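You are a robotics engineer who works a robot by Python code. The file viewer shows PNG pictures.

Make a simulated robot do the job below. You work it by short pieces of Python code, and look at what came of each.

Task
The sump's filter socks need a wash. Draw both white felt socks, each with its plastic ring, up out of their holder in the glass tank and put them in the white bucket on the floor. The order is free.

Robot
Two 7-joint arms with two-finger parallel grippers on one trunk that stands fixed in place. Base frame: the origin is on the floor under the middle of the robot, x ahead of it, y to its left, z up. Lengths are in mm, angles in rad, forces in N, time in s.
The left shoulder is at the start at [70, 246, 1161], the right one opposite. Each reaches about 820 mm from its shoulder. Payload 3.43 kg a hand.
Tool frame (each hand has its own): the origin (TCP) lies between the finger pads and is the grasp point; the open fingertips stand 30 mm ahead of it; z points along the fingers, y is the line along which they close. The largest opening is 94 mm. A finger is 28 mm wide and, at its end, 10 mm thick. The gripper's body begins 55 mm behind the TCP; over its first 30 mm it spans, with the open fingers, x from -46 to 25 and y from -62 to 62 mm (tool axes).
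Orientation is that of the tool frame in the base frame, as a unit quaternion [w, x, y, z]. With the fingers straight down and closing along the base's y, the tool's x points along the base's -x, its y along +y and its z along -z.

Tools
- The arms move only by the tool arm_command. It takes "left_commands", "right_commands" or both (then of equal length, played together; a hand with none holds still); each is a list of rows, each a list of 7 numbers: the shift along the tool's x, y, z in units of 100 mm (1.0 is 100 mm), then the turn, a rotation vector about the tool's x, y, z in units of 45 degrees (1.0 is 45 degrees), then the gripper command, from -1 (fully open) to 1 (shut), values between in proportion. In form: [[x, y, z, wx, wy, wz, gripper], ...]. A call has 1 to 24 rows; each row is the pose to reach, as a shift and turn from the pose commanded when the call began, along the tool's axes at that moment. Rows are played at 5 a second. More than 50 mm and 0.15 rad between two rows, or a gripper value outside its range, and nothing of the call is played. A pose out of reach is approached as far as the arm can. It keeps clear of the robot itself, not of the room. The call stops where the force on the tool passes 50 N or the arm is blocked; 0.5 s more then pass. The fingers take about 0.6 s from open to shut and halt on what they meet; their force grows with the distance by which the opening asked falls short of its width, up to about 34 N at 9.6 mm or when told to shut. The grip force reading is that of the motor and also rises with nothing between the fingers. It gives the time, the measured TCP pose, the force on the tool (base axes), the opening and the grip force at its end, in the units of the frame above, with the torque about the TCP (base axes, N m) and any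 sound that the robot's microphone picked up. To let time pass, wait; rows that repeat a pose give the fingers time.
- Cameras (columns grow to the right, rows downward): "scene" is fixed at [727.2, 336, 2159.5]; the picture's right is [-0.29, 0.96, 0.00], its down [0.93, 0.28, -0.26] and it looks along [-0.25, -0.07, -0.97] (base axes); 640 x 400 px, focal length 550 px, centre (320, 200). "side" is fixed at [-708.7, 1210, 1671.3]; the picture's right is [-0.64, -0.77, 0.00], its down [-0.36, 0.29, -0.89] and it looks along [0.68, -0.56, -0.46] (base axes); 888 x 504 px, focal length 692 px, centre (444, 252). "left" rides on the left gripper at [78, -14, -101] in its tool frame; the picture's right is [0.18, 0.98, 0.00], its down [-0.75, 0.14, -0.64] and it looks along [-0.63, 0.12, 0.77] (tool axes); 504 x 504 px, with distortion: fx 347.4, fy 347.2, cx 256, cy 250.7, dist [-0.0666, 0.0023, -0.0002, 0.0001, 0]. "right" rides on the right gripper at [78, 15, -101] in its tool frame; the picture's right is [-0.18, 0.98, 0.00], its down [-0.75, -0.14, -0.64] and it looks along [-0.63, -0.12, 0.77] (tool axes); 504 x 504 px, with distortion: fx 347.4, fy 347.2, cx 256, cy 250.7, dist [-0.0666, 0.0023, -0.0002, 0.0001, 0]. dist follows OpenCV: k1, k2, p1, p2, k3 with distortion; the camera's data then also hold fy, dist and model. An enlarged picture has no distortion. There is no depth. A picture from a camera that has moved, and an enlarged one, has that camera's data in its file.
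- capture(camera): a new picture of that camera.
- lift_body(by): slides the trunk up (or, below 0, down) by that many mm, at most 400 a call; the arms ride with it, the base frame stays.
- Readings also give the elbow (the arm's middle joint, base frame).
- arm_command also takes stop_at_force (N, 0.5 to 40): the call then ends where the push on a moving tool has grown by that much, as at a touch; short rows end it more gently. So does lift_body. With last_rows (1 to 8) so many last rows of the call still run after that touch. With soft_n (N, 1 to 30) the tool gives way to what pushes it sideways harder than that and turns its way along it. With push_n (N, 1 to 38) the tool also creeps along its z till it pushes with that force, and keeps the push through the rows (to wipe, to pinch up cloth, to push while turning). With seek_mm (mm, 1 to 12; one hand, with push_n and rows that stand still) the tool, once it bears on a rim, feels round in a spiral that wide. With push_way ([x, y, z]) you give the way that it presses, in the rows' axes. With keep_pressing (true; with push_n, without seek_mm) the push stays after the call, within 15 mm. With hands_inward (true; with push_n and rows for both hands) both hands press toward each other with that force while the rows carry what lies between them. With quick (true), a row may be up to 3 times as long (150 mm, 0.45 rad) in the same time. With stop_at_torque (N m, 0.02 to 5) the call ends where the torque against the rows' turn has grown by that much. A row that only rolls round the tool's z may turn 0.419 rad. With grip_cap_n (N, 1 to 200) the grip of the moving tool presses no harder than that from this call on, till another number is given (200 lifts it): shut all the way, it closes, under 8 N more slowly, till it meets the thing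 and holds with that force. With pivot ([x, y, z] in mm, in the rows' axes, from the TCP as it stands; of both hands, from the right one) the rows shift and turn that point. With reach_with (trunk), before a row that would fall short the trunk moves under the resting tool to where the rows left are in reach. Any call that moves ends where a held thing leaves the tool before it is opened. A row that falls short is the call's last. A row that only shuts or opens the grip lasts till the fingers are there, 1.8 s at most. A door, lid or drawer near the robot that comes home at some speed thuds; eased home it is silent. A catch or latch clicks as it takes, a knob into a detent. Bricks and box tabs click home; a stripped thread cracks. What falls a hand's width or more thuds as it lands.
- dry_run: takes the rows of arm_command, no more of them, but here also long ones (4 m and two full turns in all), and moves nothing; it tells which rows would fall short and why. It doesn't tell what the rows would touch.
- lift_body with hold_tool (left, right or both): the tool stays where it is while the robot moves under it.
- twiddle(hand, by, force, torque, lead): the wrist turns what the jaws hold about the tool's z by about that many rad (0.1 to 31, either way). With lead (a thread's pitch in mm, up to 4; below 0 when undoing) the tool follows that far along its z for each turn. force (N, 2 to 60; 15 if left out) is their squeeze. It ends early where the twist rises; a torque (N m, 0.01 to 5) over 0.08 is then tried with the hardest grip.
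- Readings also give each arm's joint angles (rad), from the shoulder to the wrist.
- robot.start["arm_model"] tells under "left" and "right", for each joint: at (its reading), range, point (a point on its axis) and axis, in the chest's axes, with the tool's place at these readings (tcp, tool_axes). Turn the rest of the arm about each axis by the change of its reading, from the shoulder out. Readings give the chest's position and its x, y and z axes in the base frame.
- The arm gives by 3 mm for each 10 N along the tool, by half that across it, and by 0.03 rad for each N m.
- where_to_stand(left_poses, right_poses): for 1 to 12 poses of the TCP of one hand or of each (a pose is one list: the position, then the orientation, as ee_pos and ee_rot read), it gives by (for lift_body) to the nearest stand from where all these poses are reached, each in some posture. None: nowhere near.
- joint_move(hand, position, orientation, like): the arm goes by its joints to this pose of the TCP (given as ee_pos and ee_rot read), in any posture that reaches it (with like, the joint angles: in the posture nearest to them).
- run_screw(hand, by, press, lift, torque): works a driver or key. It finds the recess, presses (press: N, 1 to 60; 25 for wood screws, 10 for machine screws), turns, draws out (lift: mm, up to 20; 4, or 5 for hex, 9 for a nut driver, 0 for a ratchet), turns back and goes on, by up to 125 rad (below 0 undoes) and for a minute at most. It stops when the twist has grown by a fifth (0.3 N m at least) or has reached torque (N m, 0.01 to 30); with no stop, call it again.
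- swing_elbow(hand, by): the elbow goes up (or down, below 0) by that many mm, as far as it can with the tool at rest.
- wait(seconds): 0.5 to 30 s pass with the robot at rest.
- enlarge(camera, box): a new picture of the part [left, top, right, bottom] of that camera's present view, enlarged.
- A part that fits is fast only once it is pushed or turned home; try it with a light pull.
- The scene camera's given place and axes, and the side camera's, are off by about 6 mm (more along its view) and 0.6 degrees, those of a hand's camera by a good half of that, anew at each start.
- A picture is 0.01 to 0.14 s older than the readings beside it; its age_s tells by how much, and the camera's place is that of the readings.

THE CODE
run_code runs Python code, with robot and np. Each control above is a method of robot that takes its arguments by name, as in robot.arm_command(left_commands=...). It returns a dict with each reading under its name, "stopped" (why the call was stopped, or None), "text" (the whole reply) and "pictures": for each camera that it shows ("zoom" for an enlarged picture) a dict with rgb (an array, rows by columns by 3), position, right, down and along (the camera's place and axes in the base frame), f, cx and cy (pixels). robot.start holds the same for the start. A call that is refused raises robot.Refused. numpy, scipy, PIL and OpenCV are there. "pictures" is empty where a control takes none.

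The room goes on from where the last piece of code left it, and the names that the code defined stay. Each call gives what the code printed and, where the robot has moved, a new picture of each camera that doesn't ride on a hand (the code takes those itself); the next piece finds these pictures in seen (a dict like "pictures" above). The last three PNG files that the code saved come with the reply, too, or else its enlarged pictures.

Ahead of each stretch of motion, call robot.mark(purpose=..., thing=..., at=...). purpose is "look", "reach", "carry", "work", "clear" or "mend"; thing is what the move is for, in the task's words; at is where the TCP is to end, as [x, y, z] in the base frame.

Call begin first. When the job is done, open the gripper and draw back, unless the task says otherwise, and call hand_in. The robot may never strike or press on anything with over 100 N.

Request:
begin()

```text
The code runs in /workdir/runs/start0.
time_s: 0.0
left_ee_pos: [373.0, 463.1, 1266.9]
left_ee_rot: [0.0, 0.0, 1.0, 0.001]
left_force: [-0.2, -1.4, -0.7]
left_wrist_torque: [0.0, 0.0, 0.0]
left_width: 93.7
left_grasp_force: 0.0
left_joint angles: [2.936, -0.195, -0.869, 1.621, 0.874, -1.861, -0.272]
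left_elbow: [146.5, 210.9, 1442.3]
right_ee_pos: [421.6, 48.1, 1228.6]
right_ee_rot: [0.0, 0.0, 1.0, 0.0]
right_force: [-0.4, -0.1, -0.2]
right_wrist_torque: [-0.02, 0.0, 0.0]
right_width: 94.1
right_grasp_force: 0.0
right_joint angles: [2.033, 0.112, 1.784, 1.346, 1.033, 2.456, -2.738]
right_elbow: [326.2, -250.6, 1296.1]
trunk travel left (down, up): [-741.0, 99.0]
chest position: [-0.3, 0.2, 1161.3]
chest axes: [[1.0, -0.0002, -0.0001], [0.0002, 1.0, -0.0001], [0.0001, 0.0001, 1.0]]
at 0 s; pictures: scene, side
```

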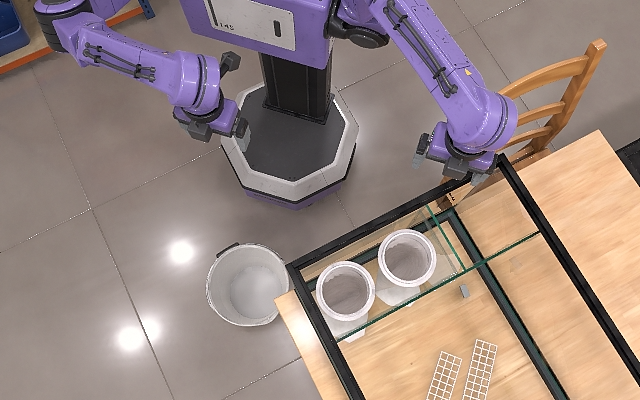

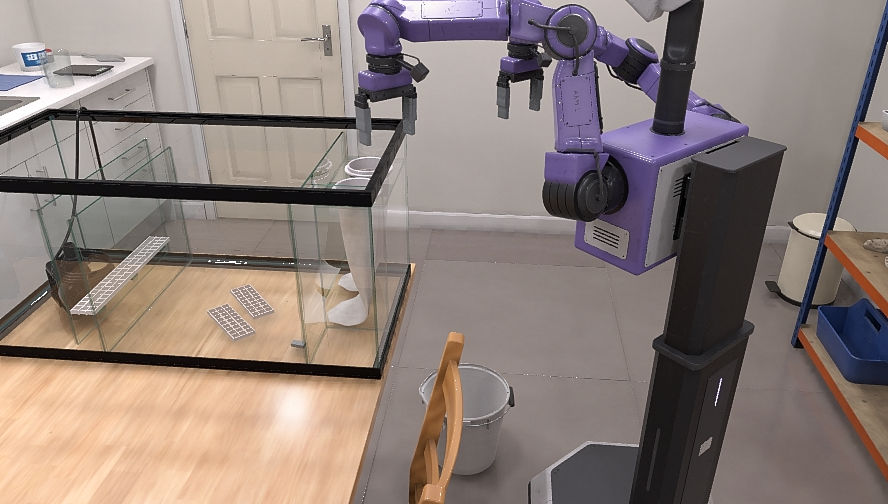

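```python
from PIL import Image
import json
print(robot.start.keys())
print(json.dumps(robot.start['arm_model'],default=lambda o:np.asarray(o).tolist()))
def save(p,name,scale=1):
    im=Image.fromarray(np.asarray(p['rgb']).astype(np.uint8))
    if scale!=1: im=im.resize((int(im.width*scale),int(im.height*scale)),Image.LANCZOS)
    im.save(name)
def info(p): return {k:(np.round(v,4).tolist() if isinstance(v,(list,np.ndarray,tuple,float)) else v) for k,v in p.items() if k!='rgb'}
S0=robot.start['pictures']
for k in S0: print(k,info(S0[k]))
z1=robot.enlarge(camera='scene',box=[280,190,480,370])['pictures']['zoom'];save(z1,'z1.png');print(info(z1),z1['rgb'].shape)
z2=robot.enlarge(camera='side',box=[260,110,440,380])['pictures']['zoom'];save(z2,'z2.png');print(info(z2),z2['rgb'].shape)
z3=robot.enlarge(camera='side',box=[300,130,410,220])['pictures']['zoom'];save(z3,'z3.png');print(info(z3),z3['rgb'].shape)
```

```text
dict_keys(['stopped', 'text', 'time_s', 'left_ee_pos', 'left_ee_rot', 'left_force', 'left_wrist_torque', 'left_width', 'left_grasp_force', 'left_joint angles', 'left_elbow', 'right_ee_pos', 'right_ee_rot', 'right_force', 'right_wrist_torque', 'right_width', 'right_grasp_force', 'right_joint angles', 'right_elbow', 'trunk travel left (down, up)', 'chest position', 'chest axes', 'pictures', 'arm_model'])
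{"left": {"at": [2.93512, -0.19565, -0.86987, 1.62071, 0.87441, -1.86, -0.27175], "range": [[-1.15192, 2.96706], [-0.40143, 2.56563], [-2.56563, 2.56563], [0.03491, 2.51327], [-2.86234, 2.86234], [-2.86234, 2.86234], [-3.00197, 3.00197]], "point": [[69.9, 176.9, 0.1], [69.9, 246.1, 0.1], [87.3, 229.2, 83.5], [147.7, 212.0, 278.5], [224.3, 288.5, 303.3], [372.3, 461.0, 295.4], [372.4, 461.1, 240.4]], "axis": [[0.0, -1.0, -0.0001], [-0.9788, 0.0, 0.2049], [-0.2009, 0.1946, -0.9601], [-0.7223, 0.6326, 0.2794], [-0.6509, -0.7584, 0.0344], [0.2309, -0.835, 0.4994], [-0.0014, -0.0013, 1.0]], "slides": [false, false, false, false, false, false, false], "tcp": [372.6, 461.3, 105.4], "tool_axes": [[-1.0, 0.0009, -0.0014], [0.0009, 1.0, 0.0013], [0.0014, 0.0013, -1.0]]}, "right": {"at": [2.03331, 0.11257, 1.78338, 1.346, 1.03358, 2.4562, -2.73755], "range": [[-1.15192, 2.96706], [-0.40143, 2.56563], [-2.56563, 2.56563], [0.03491, 2.51327], [-2.86234, 2.86234], [-2.86234, 2.86234], [-3.00197, 3.00197]], "point": [[69.9, -177.2, 0.1], [69.9, -246.4, 0.0], [147.1, -256.2, 38.6], [327.4, -250.1, 135.5], [374.8, -161.1, 182.2], [420.7, 48.5, 257.4], [420.7, 48.5, 202.4]], "axis": [[0.0, -1.0, -0.0001], [0.4463, 0.0001, -0.8949], [0.8892, -0.1123, 0.4435], [-0.4575, -0.2098, 0.8641], [0.2021, 0.9218, 0.3308], [-0.3404, 0.7965, -0.4997], [-0.0002, 0.0005, -1.0]], "slides": [false, false, false, false, false, false, false], "tcp": [420.7, 48.6, 67.4], "tool_axes": [[-1.0, 0.0001, 0.0002], [0.0001, 1.0, 0.0005], [-0.0002, 0.0005, -1.0]]}}
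scene {'position': [727.2, 336.0, 2159.5], 'right': [-0.2876, 0.9578, 0.0], 'down': [0.9258, 0.278, -0.256], 'along': [-0.2452, -0.0736, -0.9667], 'f': 549.5, 'cx': 320.0, 'cy': 200.0, 'age_s': 0.055}
right {'position': [343.8, 63.6, 1329.6], 'right': [0.1849, 0.9827, 0.0004], 'down': [0.7539, -0.1421, 0.6414], 'along': [0.6304, -0.1183, -0.7672], 'f': 347.4, 'cx': 256.0, 'cy': 250.7, 'fy': 347.2, 'dist': [-0.0666, 0.0023, -0.0002, 0.0001, 0.0], 'model': 'radial', 'age_s': 0.028}
left {'position': [294.0, 446.7, 1366.8], 'right': [-0.183, 0.9831, 0.0002], 'down': [0.7531, 0.14, 0.6428], 'along': [0.6319, 0.1178, -0.7661], 'f': 347.4, 'cx': 256.0, 'cy': 250.7, 'fy': 347.2, 'dist': [-0.0666, 0.0023, -0.0002, 0.0001, 0.0], 'model': 'radial', 'age_s': 0.041}
side {'position': [-708.7, 1210.0, 1671.3], 'right': [-0.6356, -0.772, 0.0], 'down': [-0.3574, 0.2943, -0.8864], 'along': [0.6843, -0.5634, -0.463], 'f': 692.4, 'cx': 444.0, 'cy': 252.0, 'age_s': 0.068}
{'position': [727.2, 336.0, 2159.5], 'right': [-0.2876, 0.9578, 0.0], 'down': [0.9258, 0.278, -0.256], 'along': [-0.2452, -0.0736, -0.9667], 'f': 1221.1, 'cx': 186.7, 'cy': 22.2, 'age_s': 0.055} (400, 640, 3)
{'position': [-708.7, 1210.0, 1671.3], 'right': [-0.6356, -0.772, 0.0], 'down': [-0.3574, 0.2943, -0.8864], 'along': [0.6843, -0.5634, -0.463], 'f': 1292.4, 'cx': 619.5, 'cy': 265.1, 'age_s': 0.068} (504, 888, 3)
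{'position': [-708.7, 1210.0, 1671.3], 'right': [-0.6356, -0.772, 0.0], 'down': [-0.3574, 0.2943, -0.8864], 'along': [0.6843, -0.5634, -0.463], 'f': 3877.2, 'cx': 942.4, 'cy': 683.2, 'age_s': 0.068} (504, 888, 3)
at 0 s; pictures: z1.png, z2.png, z3.png
```

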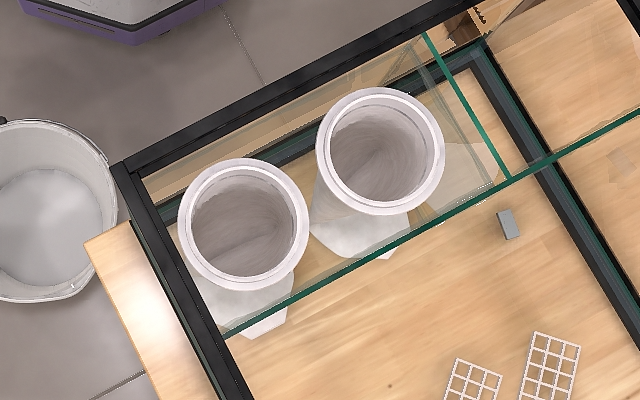

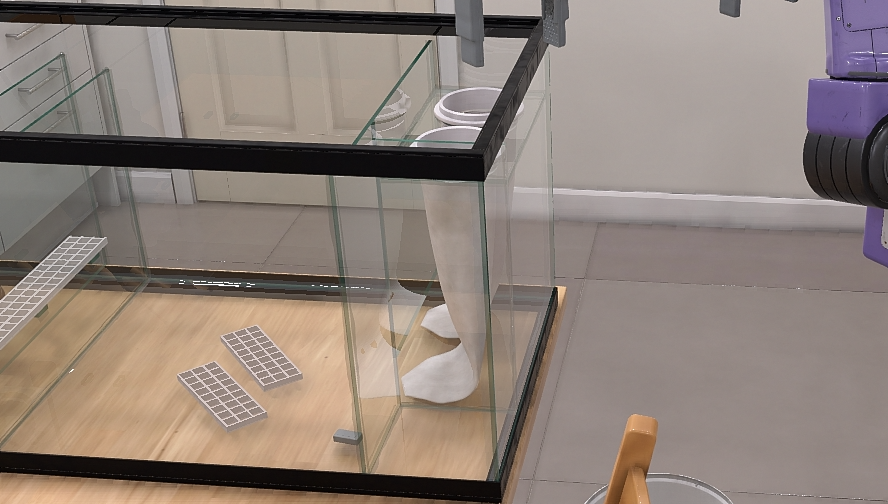

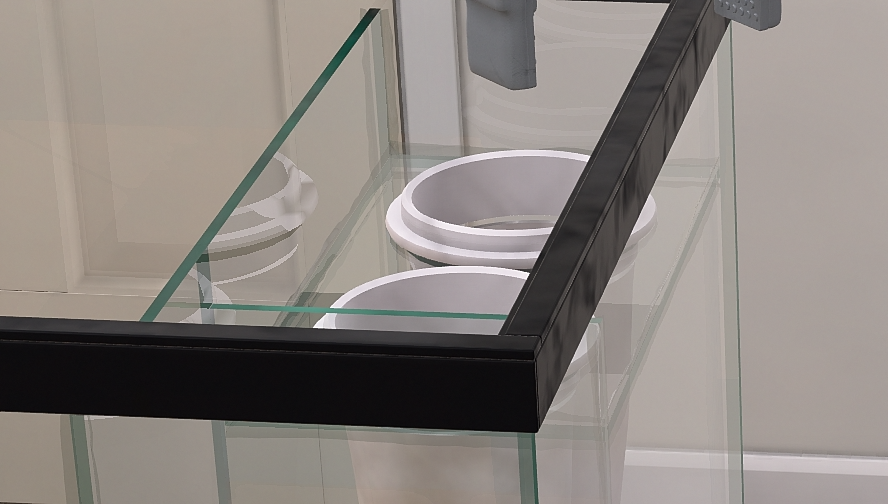

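```python
save(S0['left'],'l.png',2);save(S0['right'],'r.png',2)
z4=robot.enlarge(camera='scene',box=[300,220,450,330])['pictures']['zoom'];save(z4,'z4.png',2);print(info(z4))
```

```text
{'position': [727.2, 336.0, 2159.5], 'right': [-0.2876, 0.9578, 0.0], 'down': [0.9258, 0.278, -0.256], 'along': [-0.2452, -0.0736, -0.9667], 'f': 1998.2, 'cx': 120.0, 'cy': -72.7, 'age_s': 0.055}
at 0 s; pictures: l.png, r.png, z4.png
```

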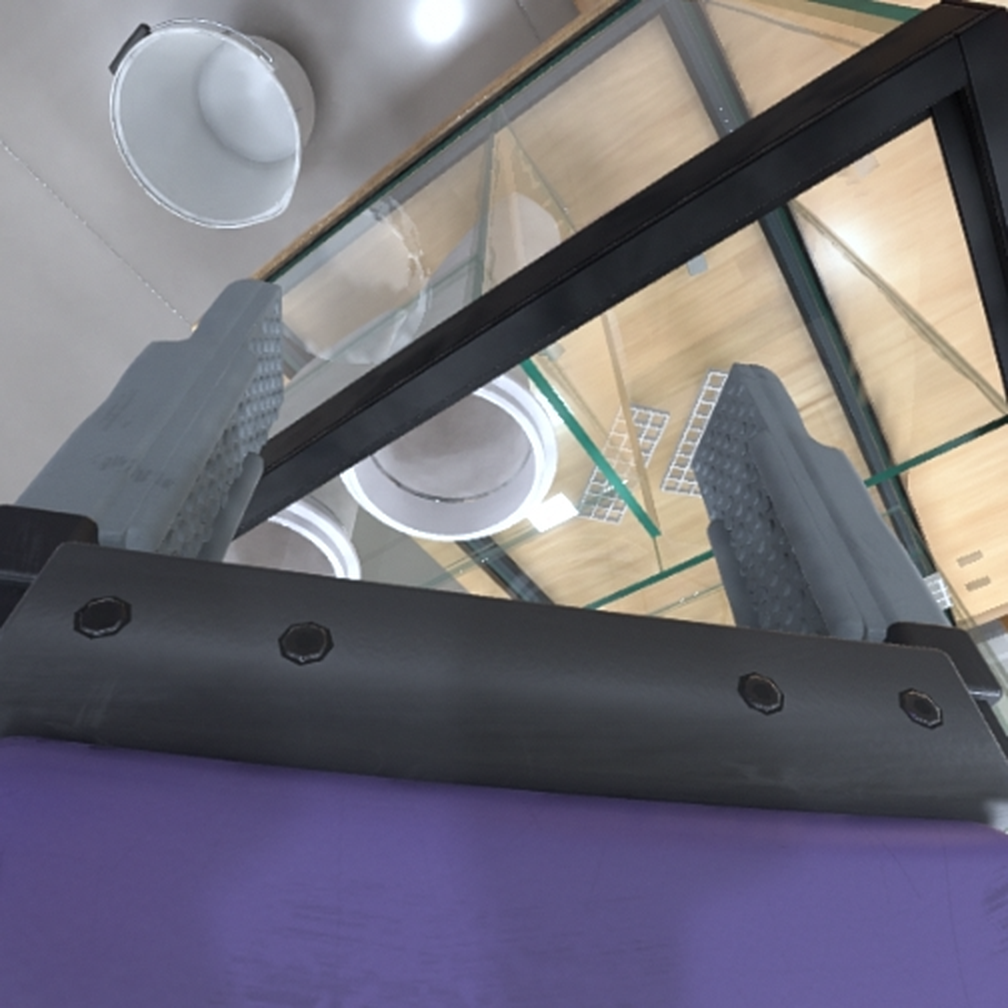

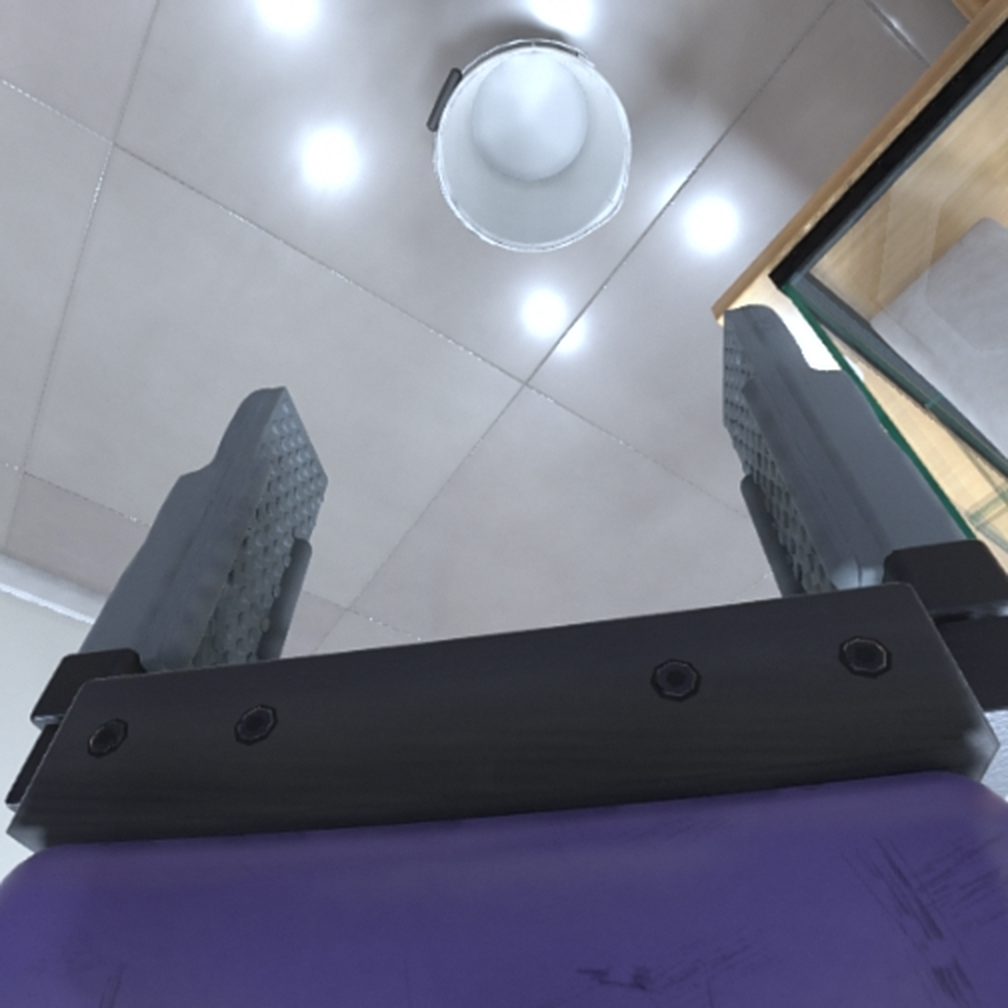

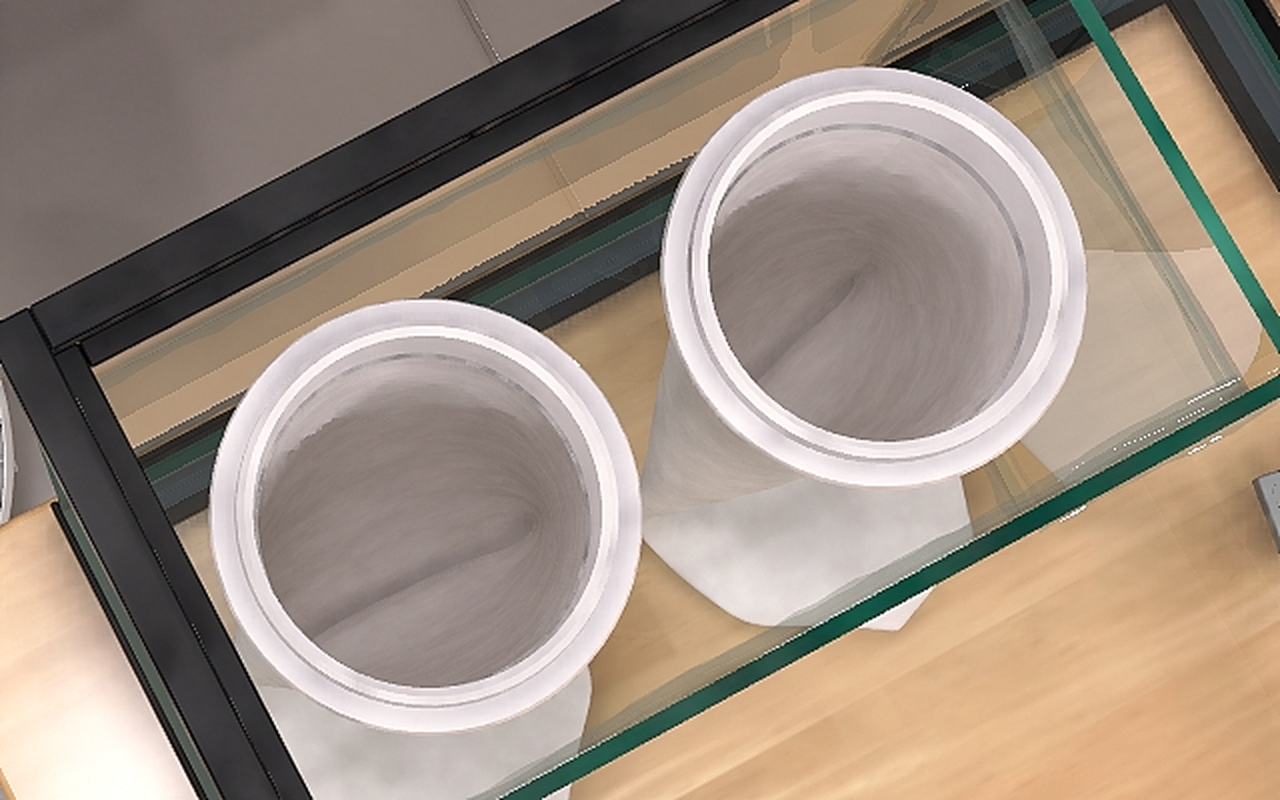

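```python
import cv2
from scipy.optimize import least_squares
from scipy.spatial.transform import Rotation as Rot
def camR(p): return np.array([p['right'],p['down'],p['along']],float)
def ray(p,u,v):
    fx=p['f'];fy=p.get('fy',fx)
    if p.get('dist') is not None:
        K=np.array([[fx,0,p['cx']],[0,fy,p['cy']],[0,0,1]])
        x,y=cv2.undistortPoints(np.array([[[u,v]]],float),K,np.array(p['dist'],float))[0,0]
    else: x=(u-p['cx'])/fx;y=(v-p['cy'])/fy
    d=camR(p).T@np.array([x,y,1]);return np.array(p['position'],float),d/np.linalg.norm(d)
def proj(p,X):
    X=np.atleast_2d(X)-np.array(p['position']);c=X@camR(p).T
    x=c[:,0]/c[:,2];y=c[:,1]/c[:,2]
    if p.get('dist') is not None:
        k1,k2,p1,p2,k3=p['dist'];r=x*x+y*y;s=1+k1*r+k2*r*r+k3*r**3
        x,y=x*s+2*p1*x*y+p2*(r+2*x*x),y*s+p1*(r+2*y*y)+2*p2*x*y
    return np.c_[x*p['f']+p['cx'],y*p.get('fy',p['f'])+p['cy']]
def atz(p,u,v,z):
    o,d=ray(p,u,v);return o+d*(z-o[2])/d[2]
def tri(*obs):
    A=np.zeros((3,3));b=np.zeros(3);L=[]
    for p,u,v in obs:
        o,d=ray(p,u,v);M=np.eye(3)-np.outer(d,d);A+=M;b+=M@o;L.append((o,M))
    X=np.linalg.solve(A,b);return np.round(X,1),[round(float(np.linalg.norm(M@(X-o))),1) for o,M in L]
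def zoom(cam,box,name=None,scale=1):
    z=robot.enlarge(camera=cam,box=box)['pictures']['zoom']
    if name: save(z,name,scale)
    return z
z5=zoom('scene',[410,140,560,250],'z5.png',2)
z6=zoom('scene',[180,225,330,335],'z6.png',2)
z7=zoom('side',[390,340,550,490],'z7.png')
print('ring1 top',tri((z4,431/2,513/2),(z3,521,193)))
print('ring2 top',tri((z4,878/2,271/2),(z3,455,316)))
```

```text
ring1 top (array([ 614.1,  354.6, 1090.1]), [0.5, 0.5])
ring2 top (array([ 517. ,  451.9, 1089.3]), [0.9, 0.9])
at 0 s; pictures: z5.png, z6.png, z7.png
```

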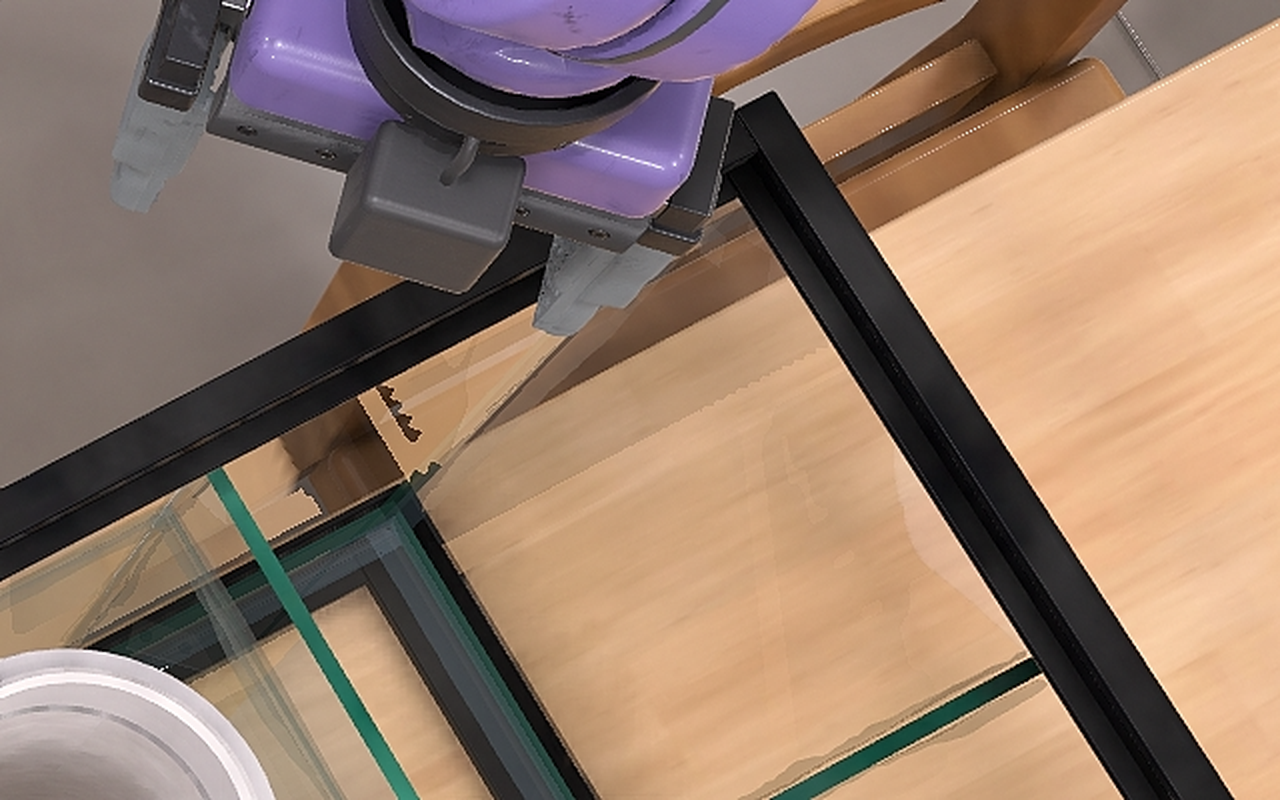

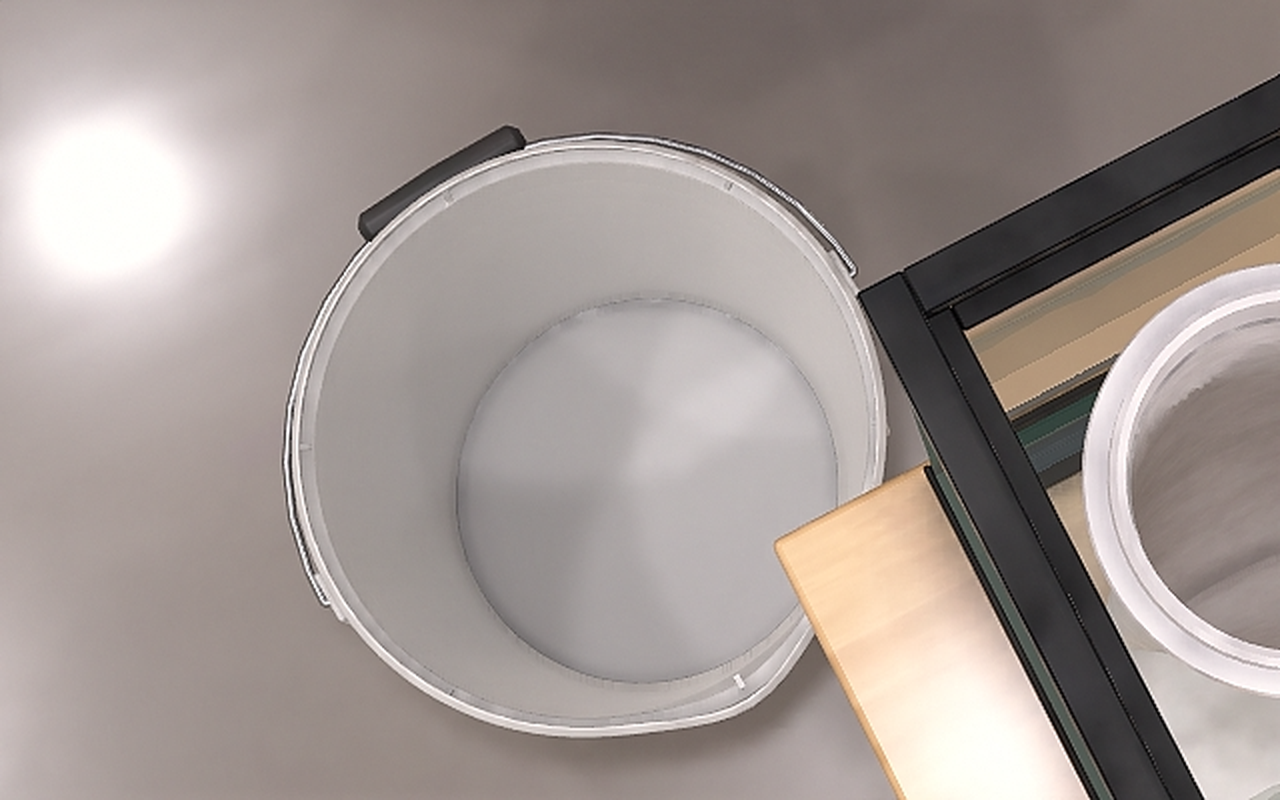

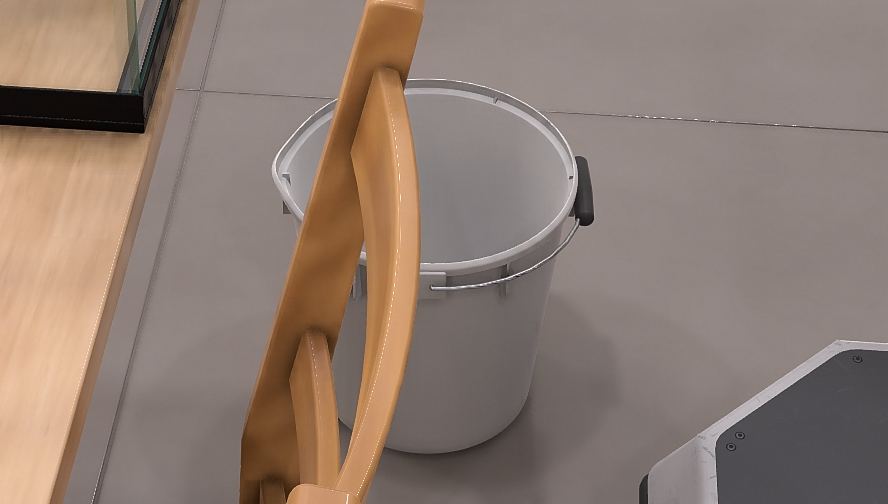

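```python
L0=S0['left'];R0=S0['right']
print('tank corner near-left',tri((z5,773/2,91/2),(z3,538,338)))
zt=tri((z5,773/2,91/2),(z3,538,338))[0][2]
print('corner right',atz(z6,860/2,293/2,zt))
print('baffle/divider junction',tri((z1,509,178),(z3,208,306),(L0,657/2,535/2)))
print('divider at wall', atz(z3,600,320,1140))
print('table corner',tri((z6,776/2,544/2),(R0,713/2,311/2),(z2,566,287)))
print('bottom tank corner',tri((z2,500,502),(z5,418/2,487/2)))
def fitcircle(obs,x0):
    def res(x):
        r=[]
        for p,u,v in obs:
            t=np.linspace(0,2*np.pi,1441)
            P=np.c_[x[0]+x[3]*np.cos(t),x[1]+x[3]*np.sin(t),np.full_like(t,x[2])]
            q=proj(p,P);a=q[:-1];b=q[1:];ab=b-a;s=np.clip(((np.array([u,v])-a)*ab).sum(1)/(ab*ab).sum(1),0,1)
            d=np.linalg.norm(a+s[:,None]*ab-np.array([u,v]),axis=1).min()
            X=atz(p,u,v,x[2]);sg=np.sign(np.hypot(X[0]-x[0],X[1]-x[1])-x[3])
            r.append(sg*d*np.linalg.norm(X-np.array(p['position']))/p['f'])
        return np.array(r)
    s=least_squares(res,x0,diff_step=1e-4);return np.round(s.x,1),np.round(s.fun,1)
ob=[(z6,u/2,v/2) for u,v in [(292,440),(600,141),(886,430),(560,737),(380,660),(380,235)]]+[(z7,u,v) for u,v in [(425,79),(578,170),(430,267),(530,240),(520,100)]]+[(R0,u/2,v/2) for u,v in [(437,150),(630,150),(530,250),(530,44)]]
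print('bucket',fitcircle(ob,[450,0,280,140]))
ob=[(z6,u/2,v/2) for u,v in [(457,490),(650,297),(838,480),(645,683)]]
print([atz(p,u,v,5).round() for p,u,v in ob])
# ring 1 top outer
ob=[(z4,u/2,v/2) for u,v in [(246,515),(430,326),(615,512),(432,699)]]+[(z3,u,v) for u,v in [(400,197),(530,150),(510,236)]]
print('ring1 top outer',fitcircle(ob,[614,354,1090,50]))
ob=[(z4,u/2,v/2) for u,v in [(257,515),(430,337),(603,512),(432,688)]]+[(z3,u,v) for u,v in [(410,197),(530,156),(510,229)]]
print('ring1 top inner',fitcircle(ob,[614,354,1090,50]))
ob=[(z4,u/2,v/2) for u,v in [(210,515),(425,298),(643,512),(428,733)]]+[(z3,u,v) for u,v in [(385,218),(657,203),(500,262)]]
print('ring1 flange',fitcircle(ob,[614,354,1080,58]))
ob=[(z4,u/2,v/2) for u,v in [(698,272),(877,90),(1060,272),(880,452)]]+[(z3,u,v) for u,v in [(465,266),(326,314),(380,277)]]
print('ring2 top outer',fitcircle(ob,[517,452,1090,50]))
```

```text
tank corner near-left (array([ 289.8,  563.4, 1181.7]), [2.6, 2.6])
corner right [ 612.45079726  236.8003368  1181.7       ]
baffle/divider junction (array([ 513.6,  559.9, 1118.3]), [2.1, 4.0, 4.9])
divider at wall [ 373.4464178   478.98747942 1140.        ]
table corner (array([648.5, 192.6, 744.3]), [5.2, 9.1, 5.2])
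bottom tank corner (array([285.5, 571.1, 755.1]), [3.3, 3.3])
bucket (array([599.7,  44.1, 260.2, 140.6]), array([  4.4,  -4.3,  -4.9,   3.9,   6.4,   0.2,  -0.3,   0.7,  -1.8,
        -4.4,   0.2,  -5.4,   1.4, -10.2,   9.8]))
[array([637., -57.,   5.]), array([509.,   9.,   5.]), array([573., 137.,   5.]), array([704.,  71.,   5.])]
ring1 top outer (array([ 614.1,  355.1, 1090.8,   49.4]), array([-0.1, -0. , -0.9, -0.8,  1.1,  1. ,  1.1]))
ring1 top inner (array([ 614.1,  354.8, 1090.9,   46. ]), array([-0. ,  0.3, -0.3, -0.1,  0.5, -0.6, -0.6]))
ring1 flange (array([ 613.8,  354.1, 1081.4,   57.9]), array([ 0.1, -0.1, -0.1, -0.4,  0.5,  0.1,  0.1]))
ring2 top outer (array([ 517.4,  452.5, 1091.5,   48.9]), array([-0.2,  0.2, -0.3,  0.1, -0.1,  0.2,  0.1]))
at 0 s; pictures: none, as the robot has not moved
```

```python
C0=np.array([612.5,236.8,0]);U=np.array([289.8-612.5,563.4-236.8,0]);U/=np.linalg.norm(U);V=np.array([U[1],-U[0],0]);print(U,V)
def uv(X): X=np.asarray(X,float);return np.round([(X-C0)@U,(X-C0)@V,X[2]],1)
def xyz(u,v,z): return C0+u*U+v*V+np.array([0,0,z])
def atplane(p,a,b,n,c):
    o,d=ray(p,a,b);return o+d*((c-(o-C0)@n)/(d@n))
ring1=np.array([614,354.8,1091]);ring2=np.array([517.4,452.5,1091])
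print(uv(ring1),uv(ring2))
print('frame inner corner',uv(atz(z6,965/2,330/2,1175)))
print('baffle top far end',uv(atplane(z3,374,10,U,11)))
for z in (1120,1140,1160): print('baffle',z,uv(atz(z4,900/2,585/2,z)),uv(atz(z5,1035/2,667/2,z)),'divider',uv(atz(z5,217/2,473/2,z)))
print('plate far corners',uv(atplane(z3,390,146,U,11)),uv(atplane(z3,718,160,U,11)))
print('sock2 tip',tri((z4,900/2,630/2),(z2,402,380)), uv(atz(z2,402,380,765)),uv(atz(z2,440,402,765)),uv(atz(z2,478,392,765)),uv(atz(z2,460,345,765)))
print([uv(atz(z4,a/2,b/2,765)) for a,b in [(900,630),(750,622),(645,530)]])
print('table corner',uv([648.5,192.6,744.3]),uv(atz(z6,776/2,544/2,750)))
z8=zoom('side',[300,230,420,350],'z8.png')
z9=zoom('side',[335,148,405,188],'z9.png')
z10=zoom('left',[160,170,300,300],'z10.png',2)
print(info(z10))
```

```text
[-0.70284689  0.71134116  0.        ] [0.71134116 0.70284689 0.        ]
[  82.9   84.  1091. ] [ 220.3   84.  1091. ]
frame inner corner [  18.8   19.2 1175. ]
baffle top far end [  11.   160.6 1145.7]
baffle 1120 [ 177.8  158.8 1120. ] [ 462.8  162.1 1120. ] divider [ 298.5   14.8 1120. ]
baffle 1140 [ 174.1  158.7 1140. ] [ 453.7  161.9 1140. ] divider [ 292.5   17.5 1140. ]
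baffle 1160 [ 170.5  158.5 1160. ] [ 444.6  161.6 1160. ] divider [ 286.6   20.1 1160. ]
plate far corners [  11.   157.6 1083. ] [  11.     9.8 1081.9]
sock2 tip (array([570.7, 525.5, 759.2]), [1.5, 1.5]) [243.3 169.  765. ] [288.5 108.6 765. ] [261.   65.6 765. ] [149.6 112.8 765. ]
[array([234.2, 174.5, 765. ]), array([190. , 148.1, 765. ]), array([173.5, 103.9, 765. ])]
table corner [-56.7  -5.5 744.3] [-61.2  -2.5 750. ]
{'position': [294.0, 446.7, 1366.8], 'right': [-0.183, 0.9831, 0.0002], 'down': [0.7531, 0.14, 0.6428], 'along': [0.6319, 0.1178, -0.7661], 'f': 1241.3, 'cx': 346.0, 'cy': 308.8, 'age_s': 0.041}
at 0 s; pictures: z8.png, z9.png, z10.png
```

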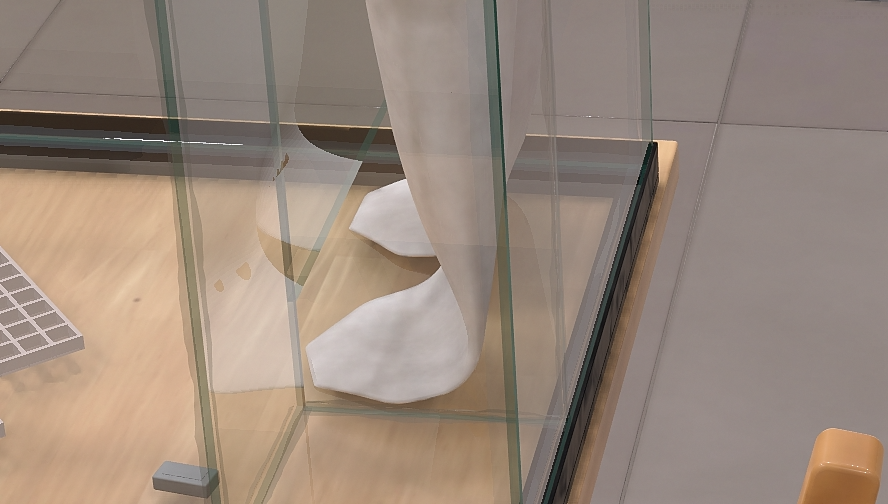

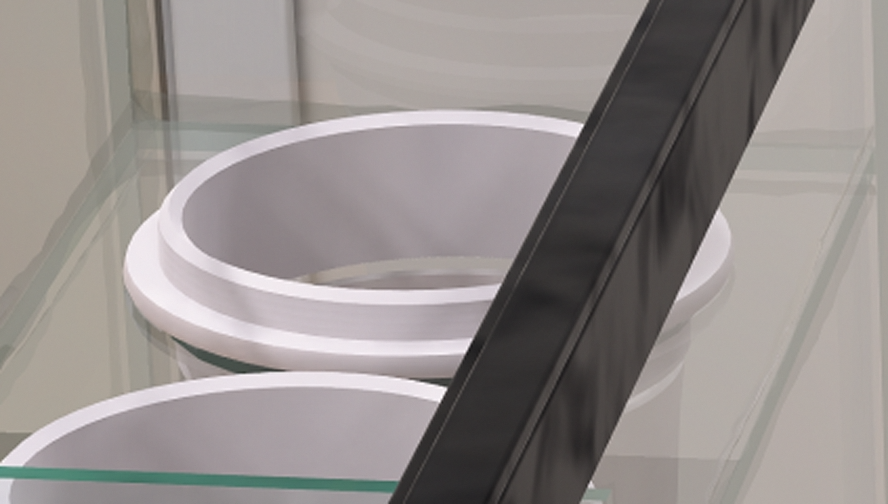

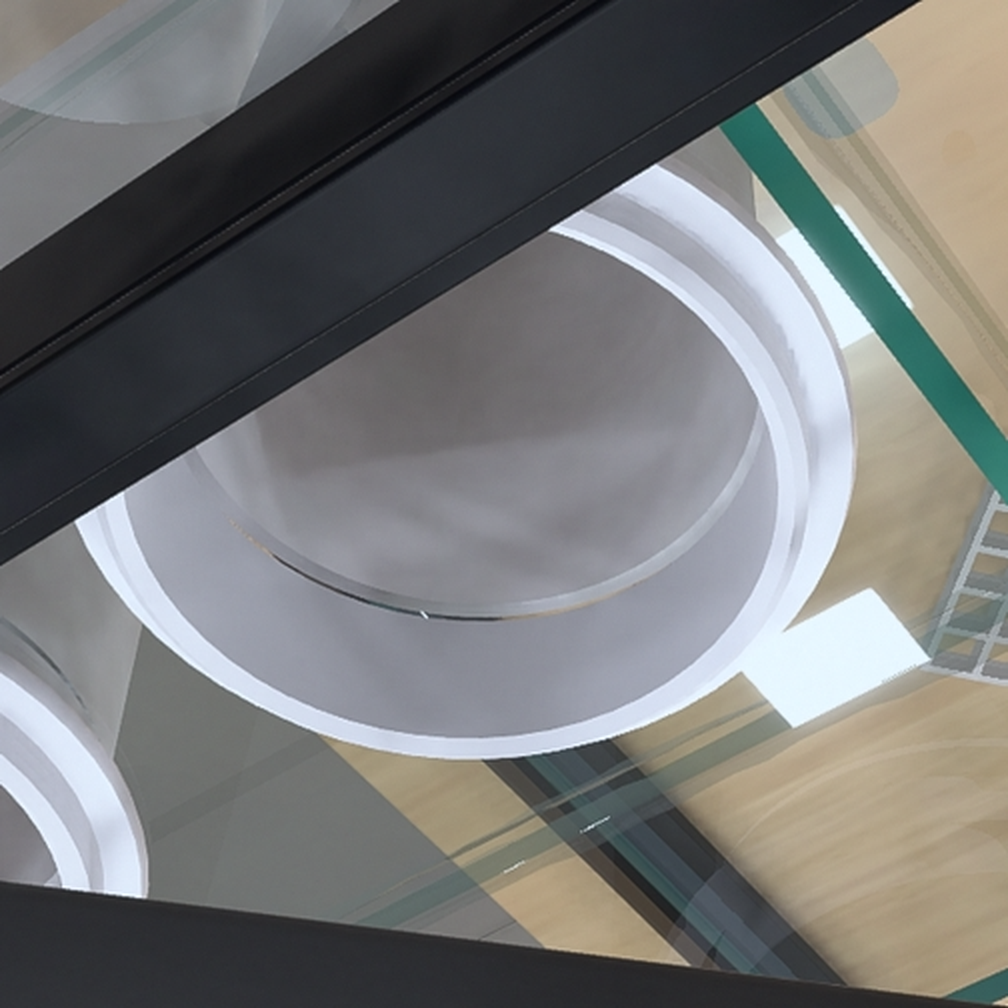

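```python
inner=[(z10,u/2,v/2) for u,v in [(553,230),(650,280),(730,360),(779,495),(750,600),(680,678),(600,717),(470,738),(350,718),(250,668),(170,590),(125,492)]]
def circ2d(P):
    A=np.c_[2*P[:,0],2*P[:,1],np.ones(len(P))];s=np.linalg.lstsq(A,(P[:,:2]**2).sum(1),rcond=None)[0];r=np.sqrt(s[2]+s[0]**2+s[1]**2)
    return np.round([s[0],s[1],r],1),np.round(np.std(np.hypot(P[:,0]-s[0],P[:,1]-s[1])),2)
for z in (1085,1091,1097):
    print(z,circ2d(np.array([atz(p,u,v,z) for p,u,v in inner])))
sc=[(z4,u/2,v/2) for u,v in [(709,272),(877,101),(1049,272),(880,441)]]
print(fitcircle(inner+sc,[517,452,1091,46]))
AM=robot.start['arm_model']
def fk(q,hand='left',chest=(-0.3,0.2,1161.3)):
    m=AM[hand];T=np.eye(4);pts=[]
    for i in range(7):
        a=np.array(m['axis'][i]);a=a/np.linalg.norm(a);p=np.array(m['point'][i])
        pts.append(T[:3,:3]@p+T[:3,3])
        R=Rot.from_rotvec(a*(q[i]-m['at'][i])).as_matrix();E=np.eye(4);E[:3,:3]=R;E[:3,3]=p-R@p;T=T@E
    tcp=T[:3,:3]@np.array(m['tcp'])+T[:3,3];R=T[:3,:3]@np.array(m['tool_axes']).T
    return tcp+chest,R,np.array(pts)+chest
print(fk(robot.start['left_joint angles']))
P=np.array(AM['left']['point']);print(np.linalg.norm(P[3]-P[1]),np.linalg.norm(P[5]-P[3]))
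# overlay fingertips
def tips(pos,R,w):
    return np.array([pos+R@np.array([sx*14,sy*(w/2+t),30]) for sy in(-1,1) for sx,t in[(-1,0),(1,0),(1,10),(-1,10)]])
def quat2R(q): return Rot.from_quat([q[1],q[2],q[3],q[0]]).as_matrix()
def R2quat(R): q=Rot.from_matrix(R).as_quat();return [q[3],q[0],q[1],q[2]]
def overlay(p,pts,name,scale=2):
    im=cv2.resize(np.asarray(p['rgb']).astype(np.uint8),None,fx=scale,fy=scale,interpolation=cv2.INTER_CUBIC)
    for a in proj(p,pts): cv2.circle(im,(int(round(a[0]*scale)),int(round(a[1]*scale))),2,(255,0,0),-1)
    Image.fromarray(im).save(name)
st=robot.start
T=np.r_[tips(np.array(st['left_ee_pos']),quat2R(st['left_ee_rot']),94),tips(np.array(st['right_ee_pos']),quat2R(st['right_ee_rot']),94)]
overlay(z5,T,'o1.png')
z11=zoom('side',[335,10,565,155]);overlay(z11,T,'o2.png',1.5)
overlay(L0,T,'o3.png')
```

```text
1085 (array([510.9, 452.7,  46.3]), np.float64(0.36))
1091 (array([506.2, 452.6,  45.3]), np.float64(0.35))
1097 (array([501.6, 452.5,  44.3]), np.float64(0.34))
(array([ 514.9,  453.2, 1080.1,   46.8]), array([ 0.9,  0.2, -0.4, -0.1, -0. ,  0.3, -0. ,  0.1, -0. , -0.2,  0.1,
        1.1, -1.1, -0.6, -0.1,  0.1]))
(array([ 372.10676124,  461.36142368, 1266.64701152]), array([[-9.99998469e-01,  2.28616024e-03,  7.82569608e-04],
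       [ 2.28458704e-03,  9.99998587e-01,  3.15010838e-04],
       [-7.83017589e-04,  3.15539009e-04, -1.00000147e+00]]), array([[  69.6       ,  177.1       , 1161.4       ],
       [  69.60000609,  246.3       , 1161.4       ],
       [  86.92884353,  229.45537928, 1244.826016  ],
       [ 147.17813884,  212.37110366, 1439.88280246],
       [ 223.81262316,  288.84874955, 1464.64518305],
       [ 371.92400675,  461.24861306, 1456.64736382],
       [ 371.99008041,  461.2944125 , 1401.64724076]]))
291.07079894760994 335.75552117575074
at 0 s; pictures: o1.png, o2.png, o3.png
```

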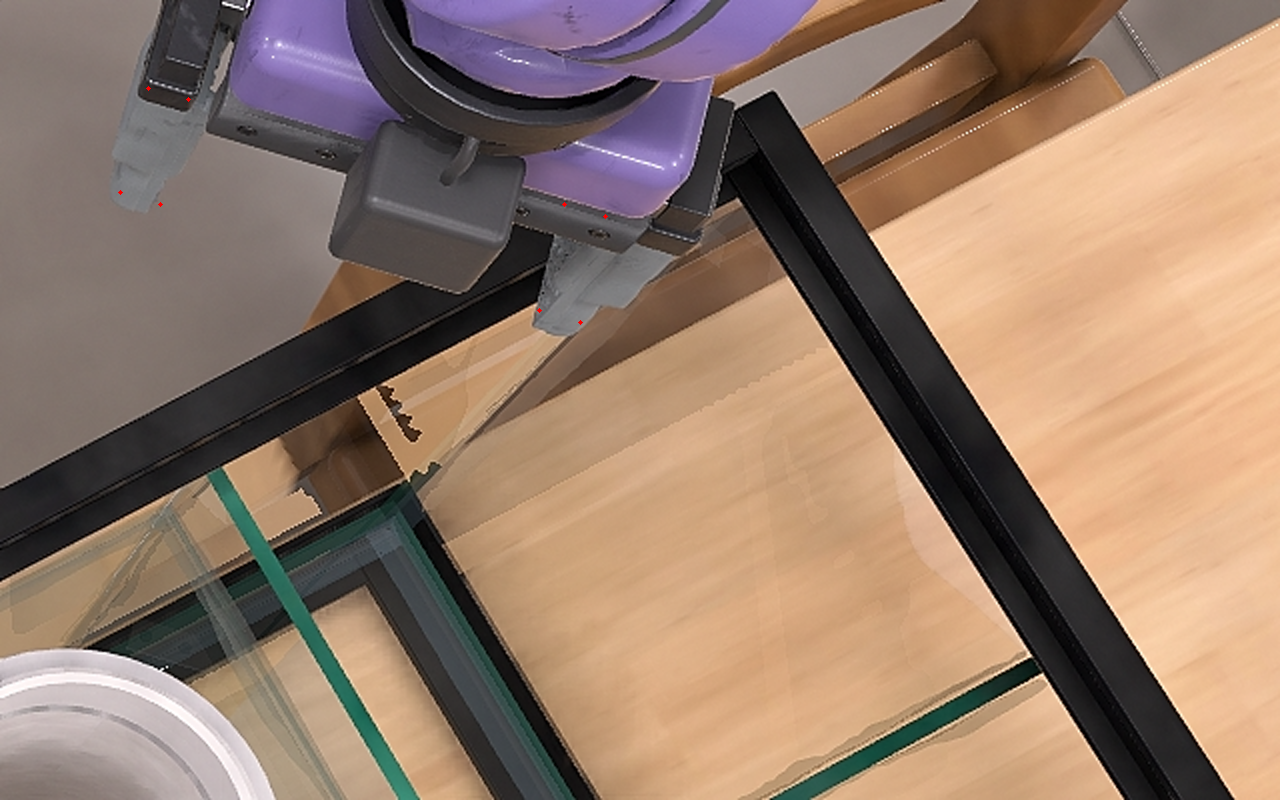

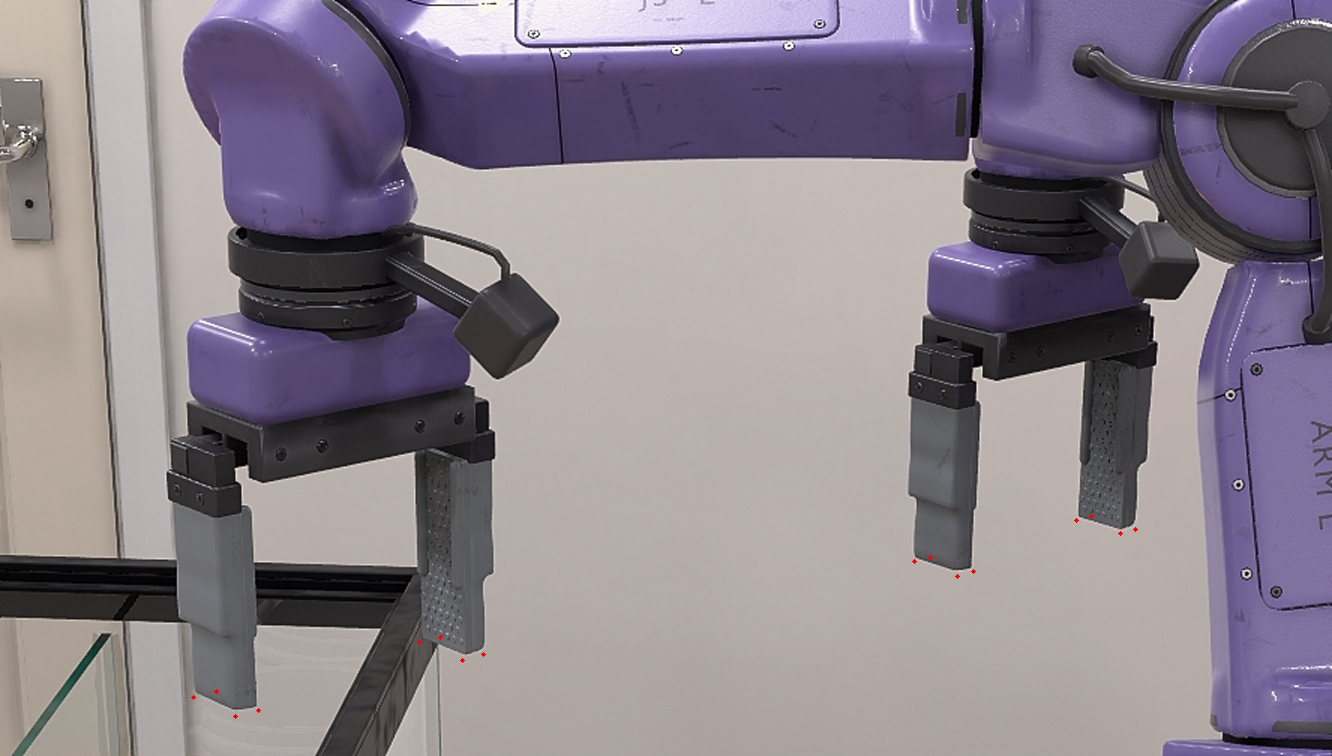

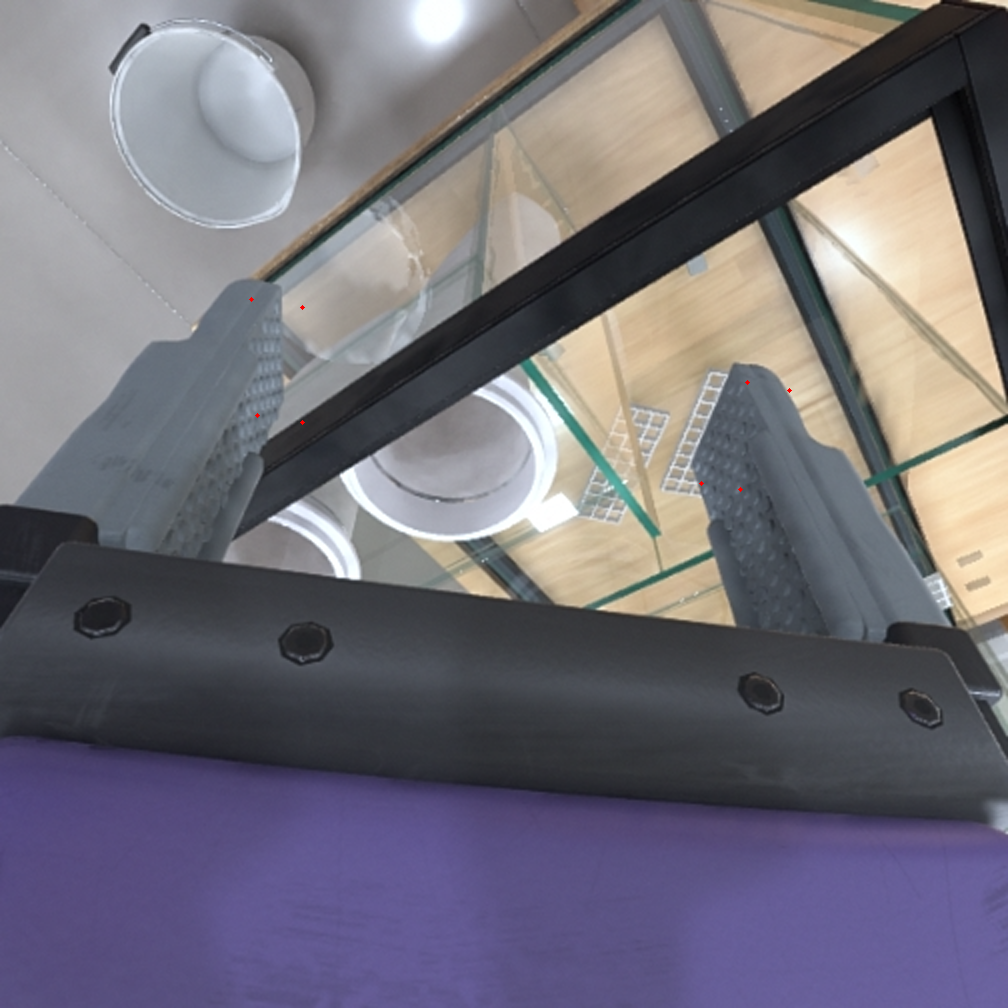

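```python
print('chair near post',tri((S0['scene'],598,46),(S0['side'],433,490)))
zc=tri((S0['scene'],598,46),(S0['side'],433,490))[0][2]
print('chair far post',atz(S0['side'],456,337,zc))
print('shelf post',atz(S0['scene'],150,17,0),atz(S0['side'],797,345,0))
o,d=ray(z11,499/1.5,379/1.5)
for xy in [(294,447),(280,462),(285,432)]:
    t=(np.array(xy)-o[:2])@d[:2]/(d[:2]@d[:2]);print('cam low corner',(o+t*d).round(1))
from scipy.spatial.transform import Slerp
R_DOWN=np.diag([-1.,1,-1])
def Rz(a): return Rot.from_euler('z',a,degrees=True).as_matrix()
def ori(yaw,tilt=0,az=0):
    ax=np.array([np.sin(np.radians(az)),-np.cos(np.radians(az)),0])
    return Rot.from_rotvec(ax*np.radians(tilt)).as_matrix()@Rz(yaw)@R_DOWN
cur=dict(robot.start)
def pose(h): return np.array(cur[h+'_ee_pos'],float),quat2R(cur[h+'_ee_rot'])
def rows(h,poses,g):
    p0,R0_=pose(h);out=[]
    gs=np.broadcast_to(g,(len(poses),))
    for (p,R),gg in zip(poses,gs):
        out.append([*(R0_.T@(np.asarray(p)-p0)/100),*(Rot.from_matrix(R0_.T@R).as_rotvec()/(np.pi/4)),float(gg)])
    return [[float(x) for x in r] for r in out]
def gw(w): return 1-2*w/94
YAW=44.7
ring1=np.array([610,355.,1087]);ring2=np.array([513.4,452.7,1087])
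print(ori(YAW,60,20)[:,2])
def liftposes(ring,side,az,zs,tilts):
    out=[]
    for z,t in zip(zs,tilts):
        R=ori(YAW,t,az);off=np.array([0,-side*47.5,51])
        out.append((np.array([ring[0],ring[1],z])-R@off,R))
    return out
for ring,side,az in [(ring2,-1,22),(ring1,1,15)]:
  for tm in (50,60,70):
    zs=np.linspace(1057,1610,12);tl=tm*np.clip((zs-1180)/(1610-1180),0,1)**1.3
    ps=liftposes(ring,side,az,zs,tl)
    ps2=[(p-np.array([0,0,99]),R) for p,R in ps]
    r=robot.dry_run(left_commands=rows('left',ps2,0));print(side,tm,ps[-1][0].round(),r['text'])
```

```text
chair near post (array([-161.8,  785.8,  940. ]), [5.0, 5.0])
chair far post [ 96.25715265 518.5569889  940.        ]
shelf post [-410.91190356 -797.1023115     0.        ] [  187.89448106 -1424.34374318     0.        ]
cam low corner [ 293.4  446.2 1361.1]
cam low corner [ 277.3  458.5 1366.1]
cam low corner [ 295.   445.1 1360.7]
[ 0.81379768  0.29619813 -0.5       ]
-1 50 [ 505.  402. 1657.] every row is in reach
-1 60 [ 497.  399. 1651.] every row is in reach
-1 70 [ 491.  396. 1645.] left hand would fall short: row 10, 11, 12 (row 10: the arm would meet the robot's body; short by 28.0 mm and 0.105 rad; another posture of the arm reaches the last pose; with reach_with the robot looks for a place from which the rows are in reach)
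1 50 [ 547.  381. 1625.] every row is in reach
1 60 [ 545.  380. 1615.] every row is in reach
1 70 [ 545.  380. 1605.] left hand would fall short: row 11, 12 (row 11: the arm would meet the robot's body; short by 38.0 mm and 0.157 rad; another posture of the arm reaches the last pose; with reach_with the robot looks for a place from which the rows are in reach)
at 0 s; pictures: scene, side
```

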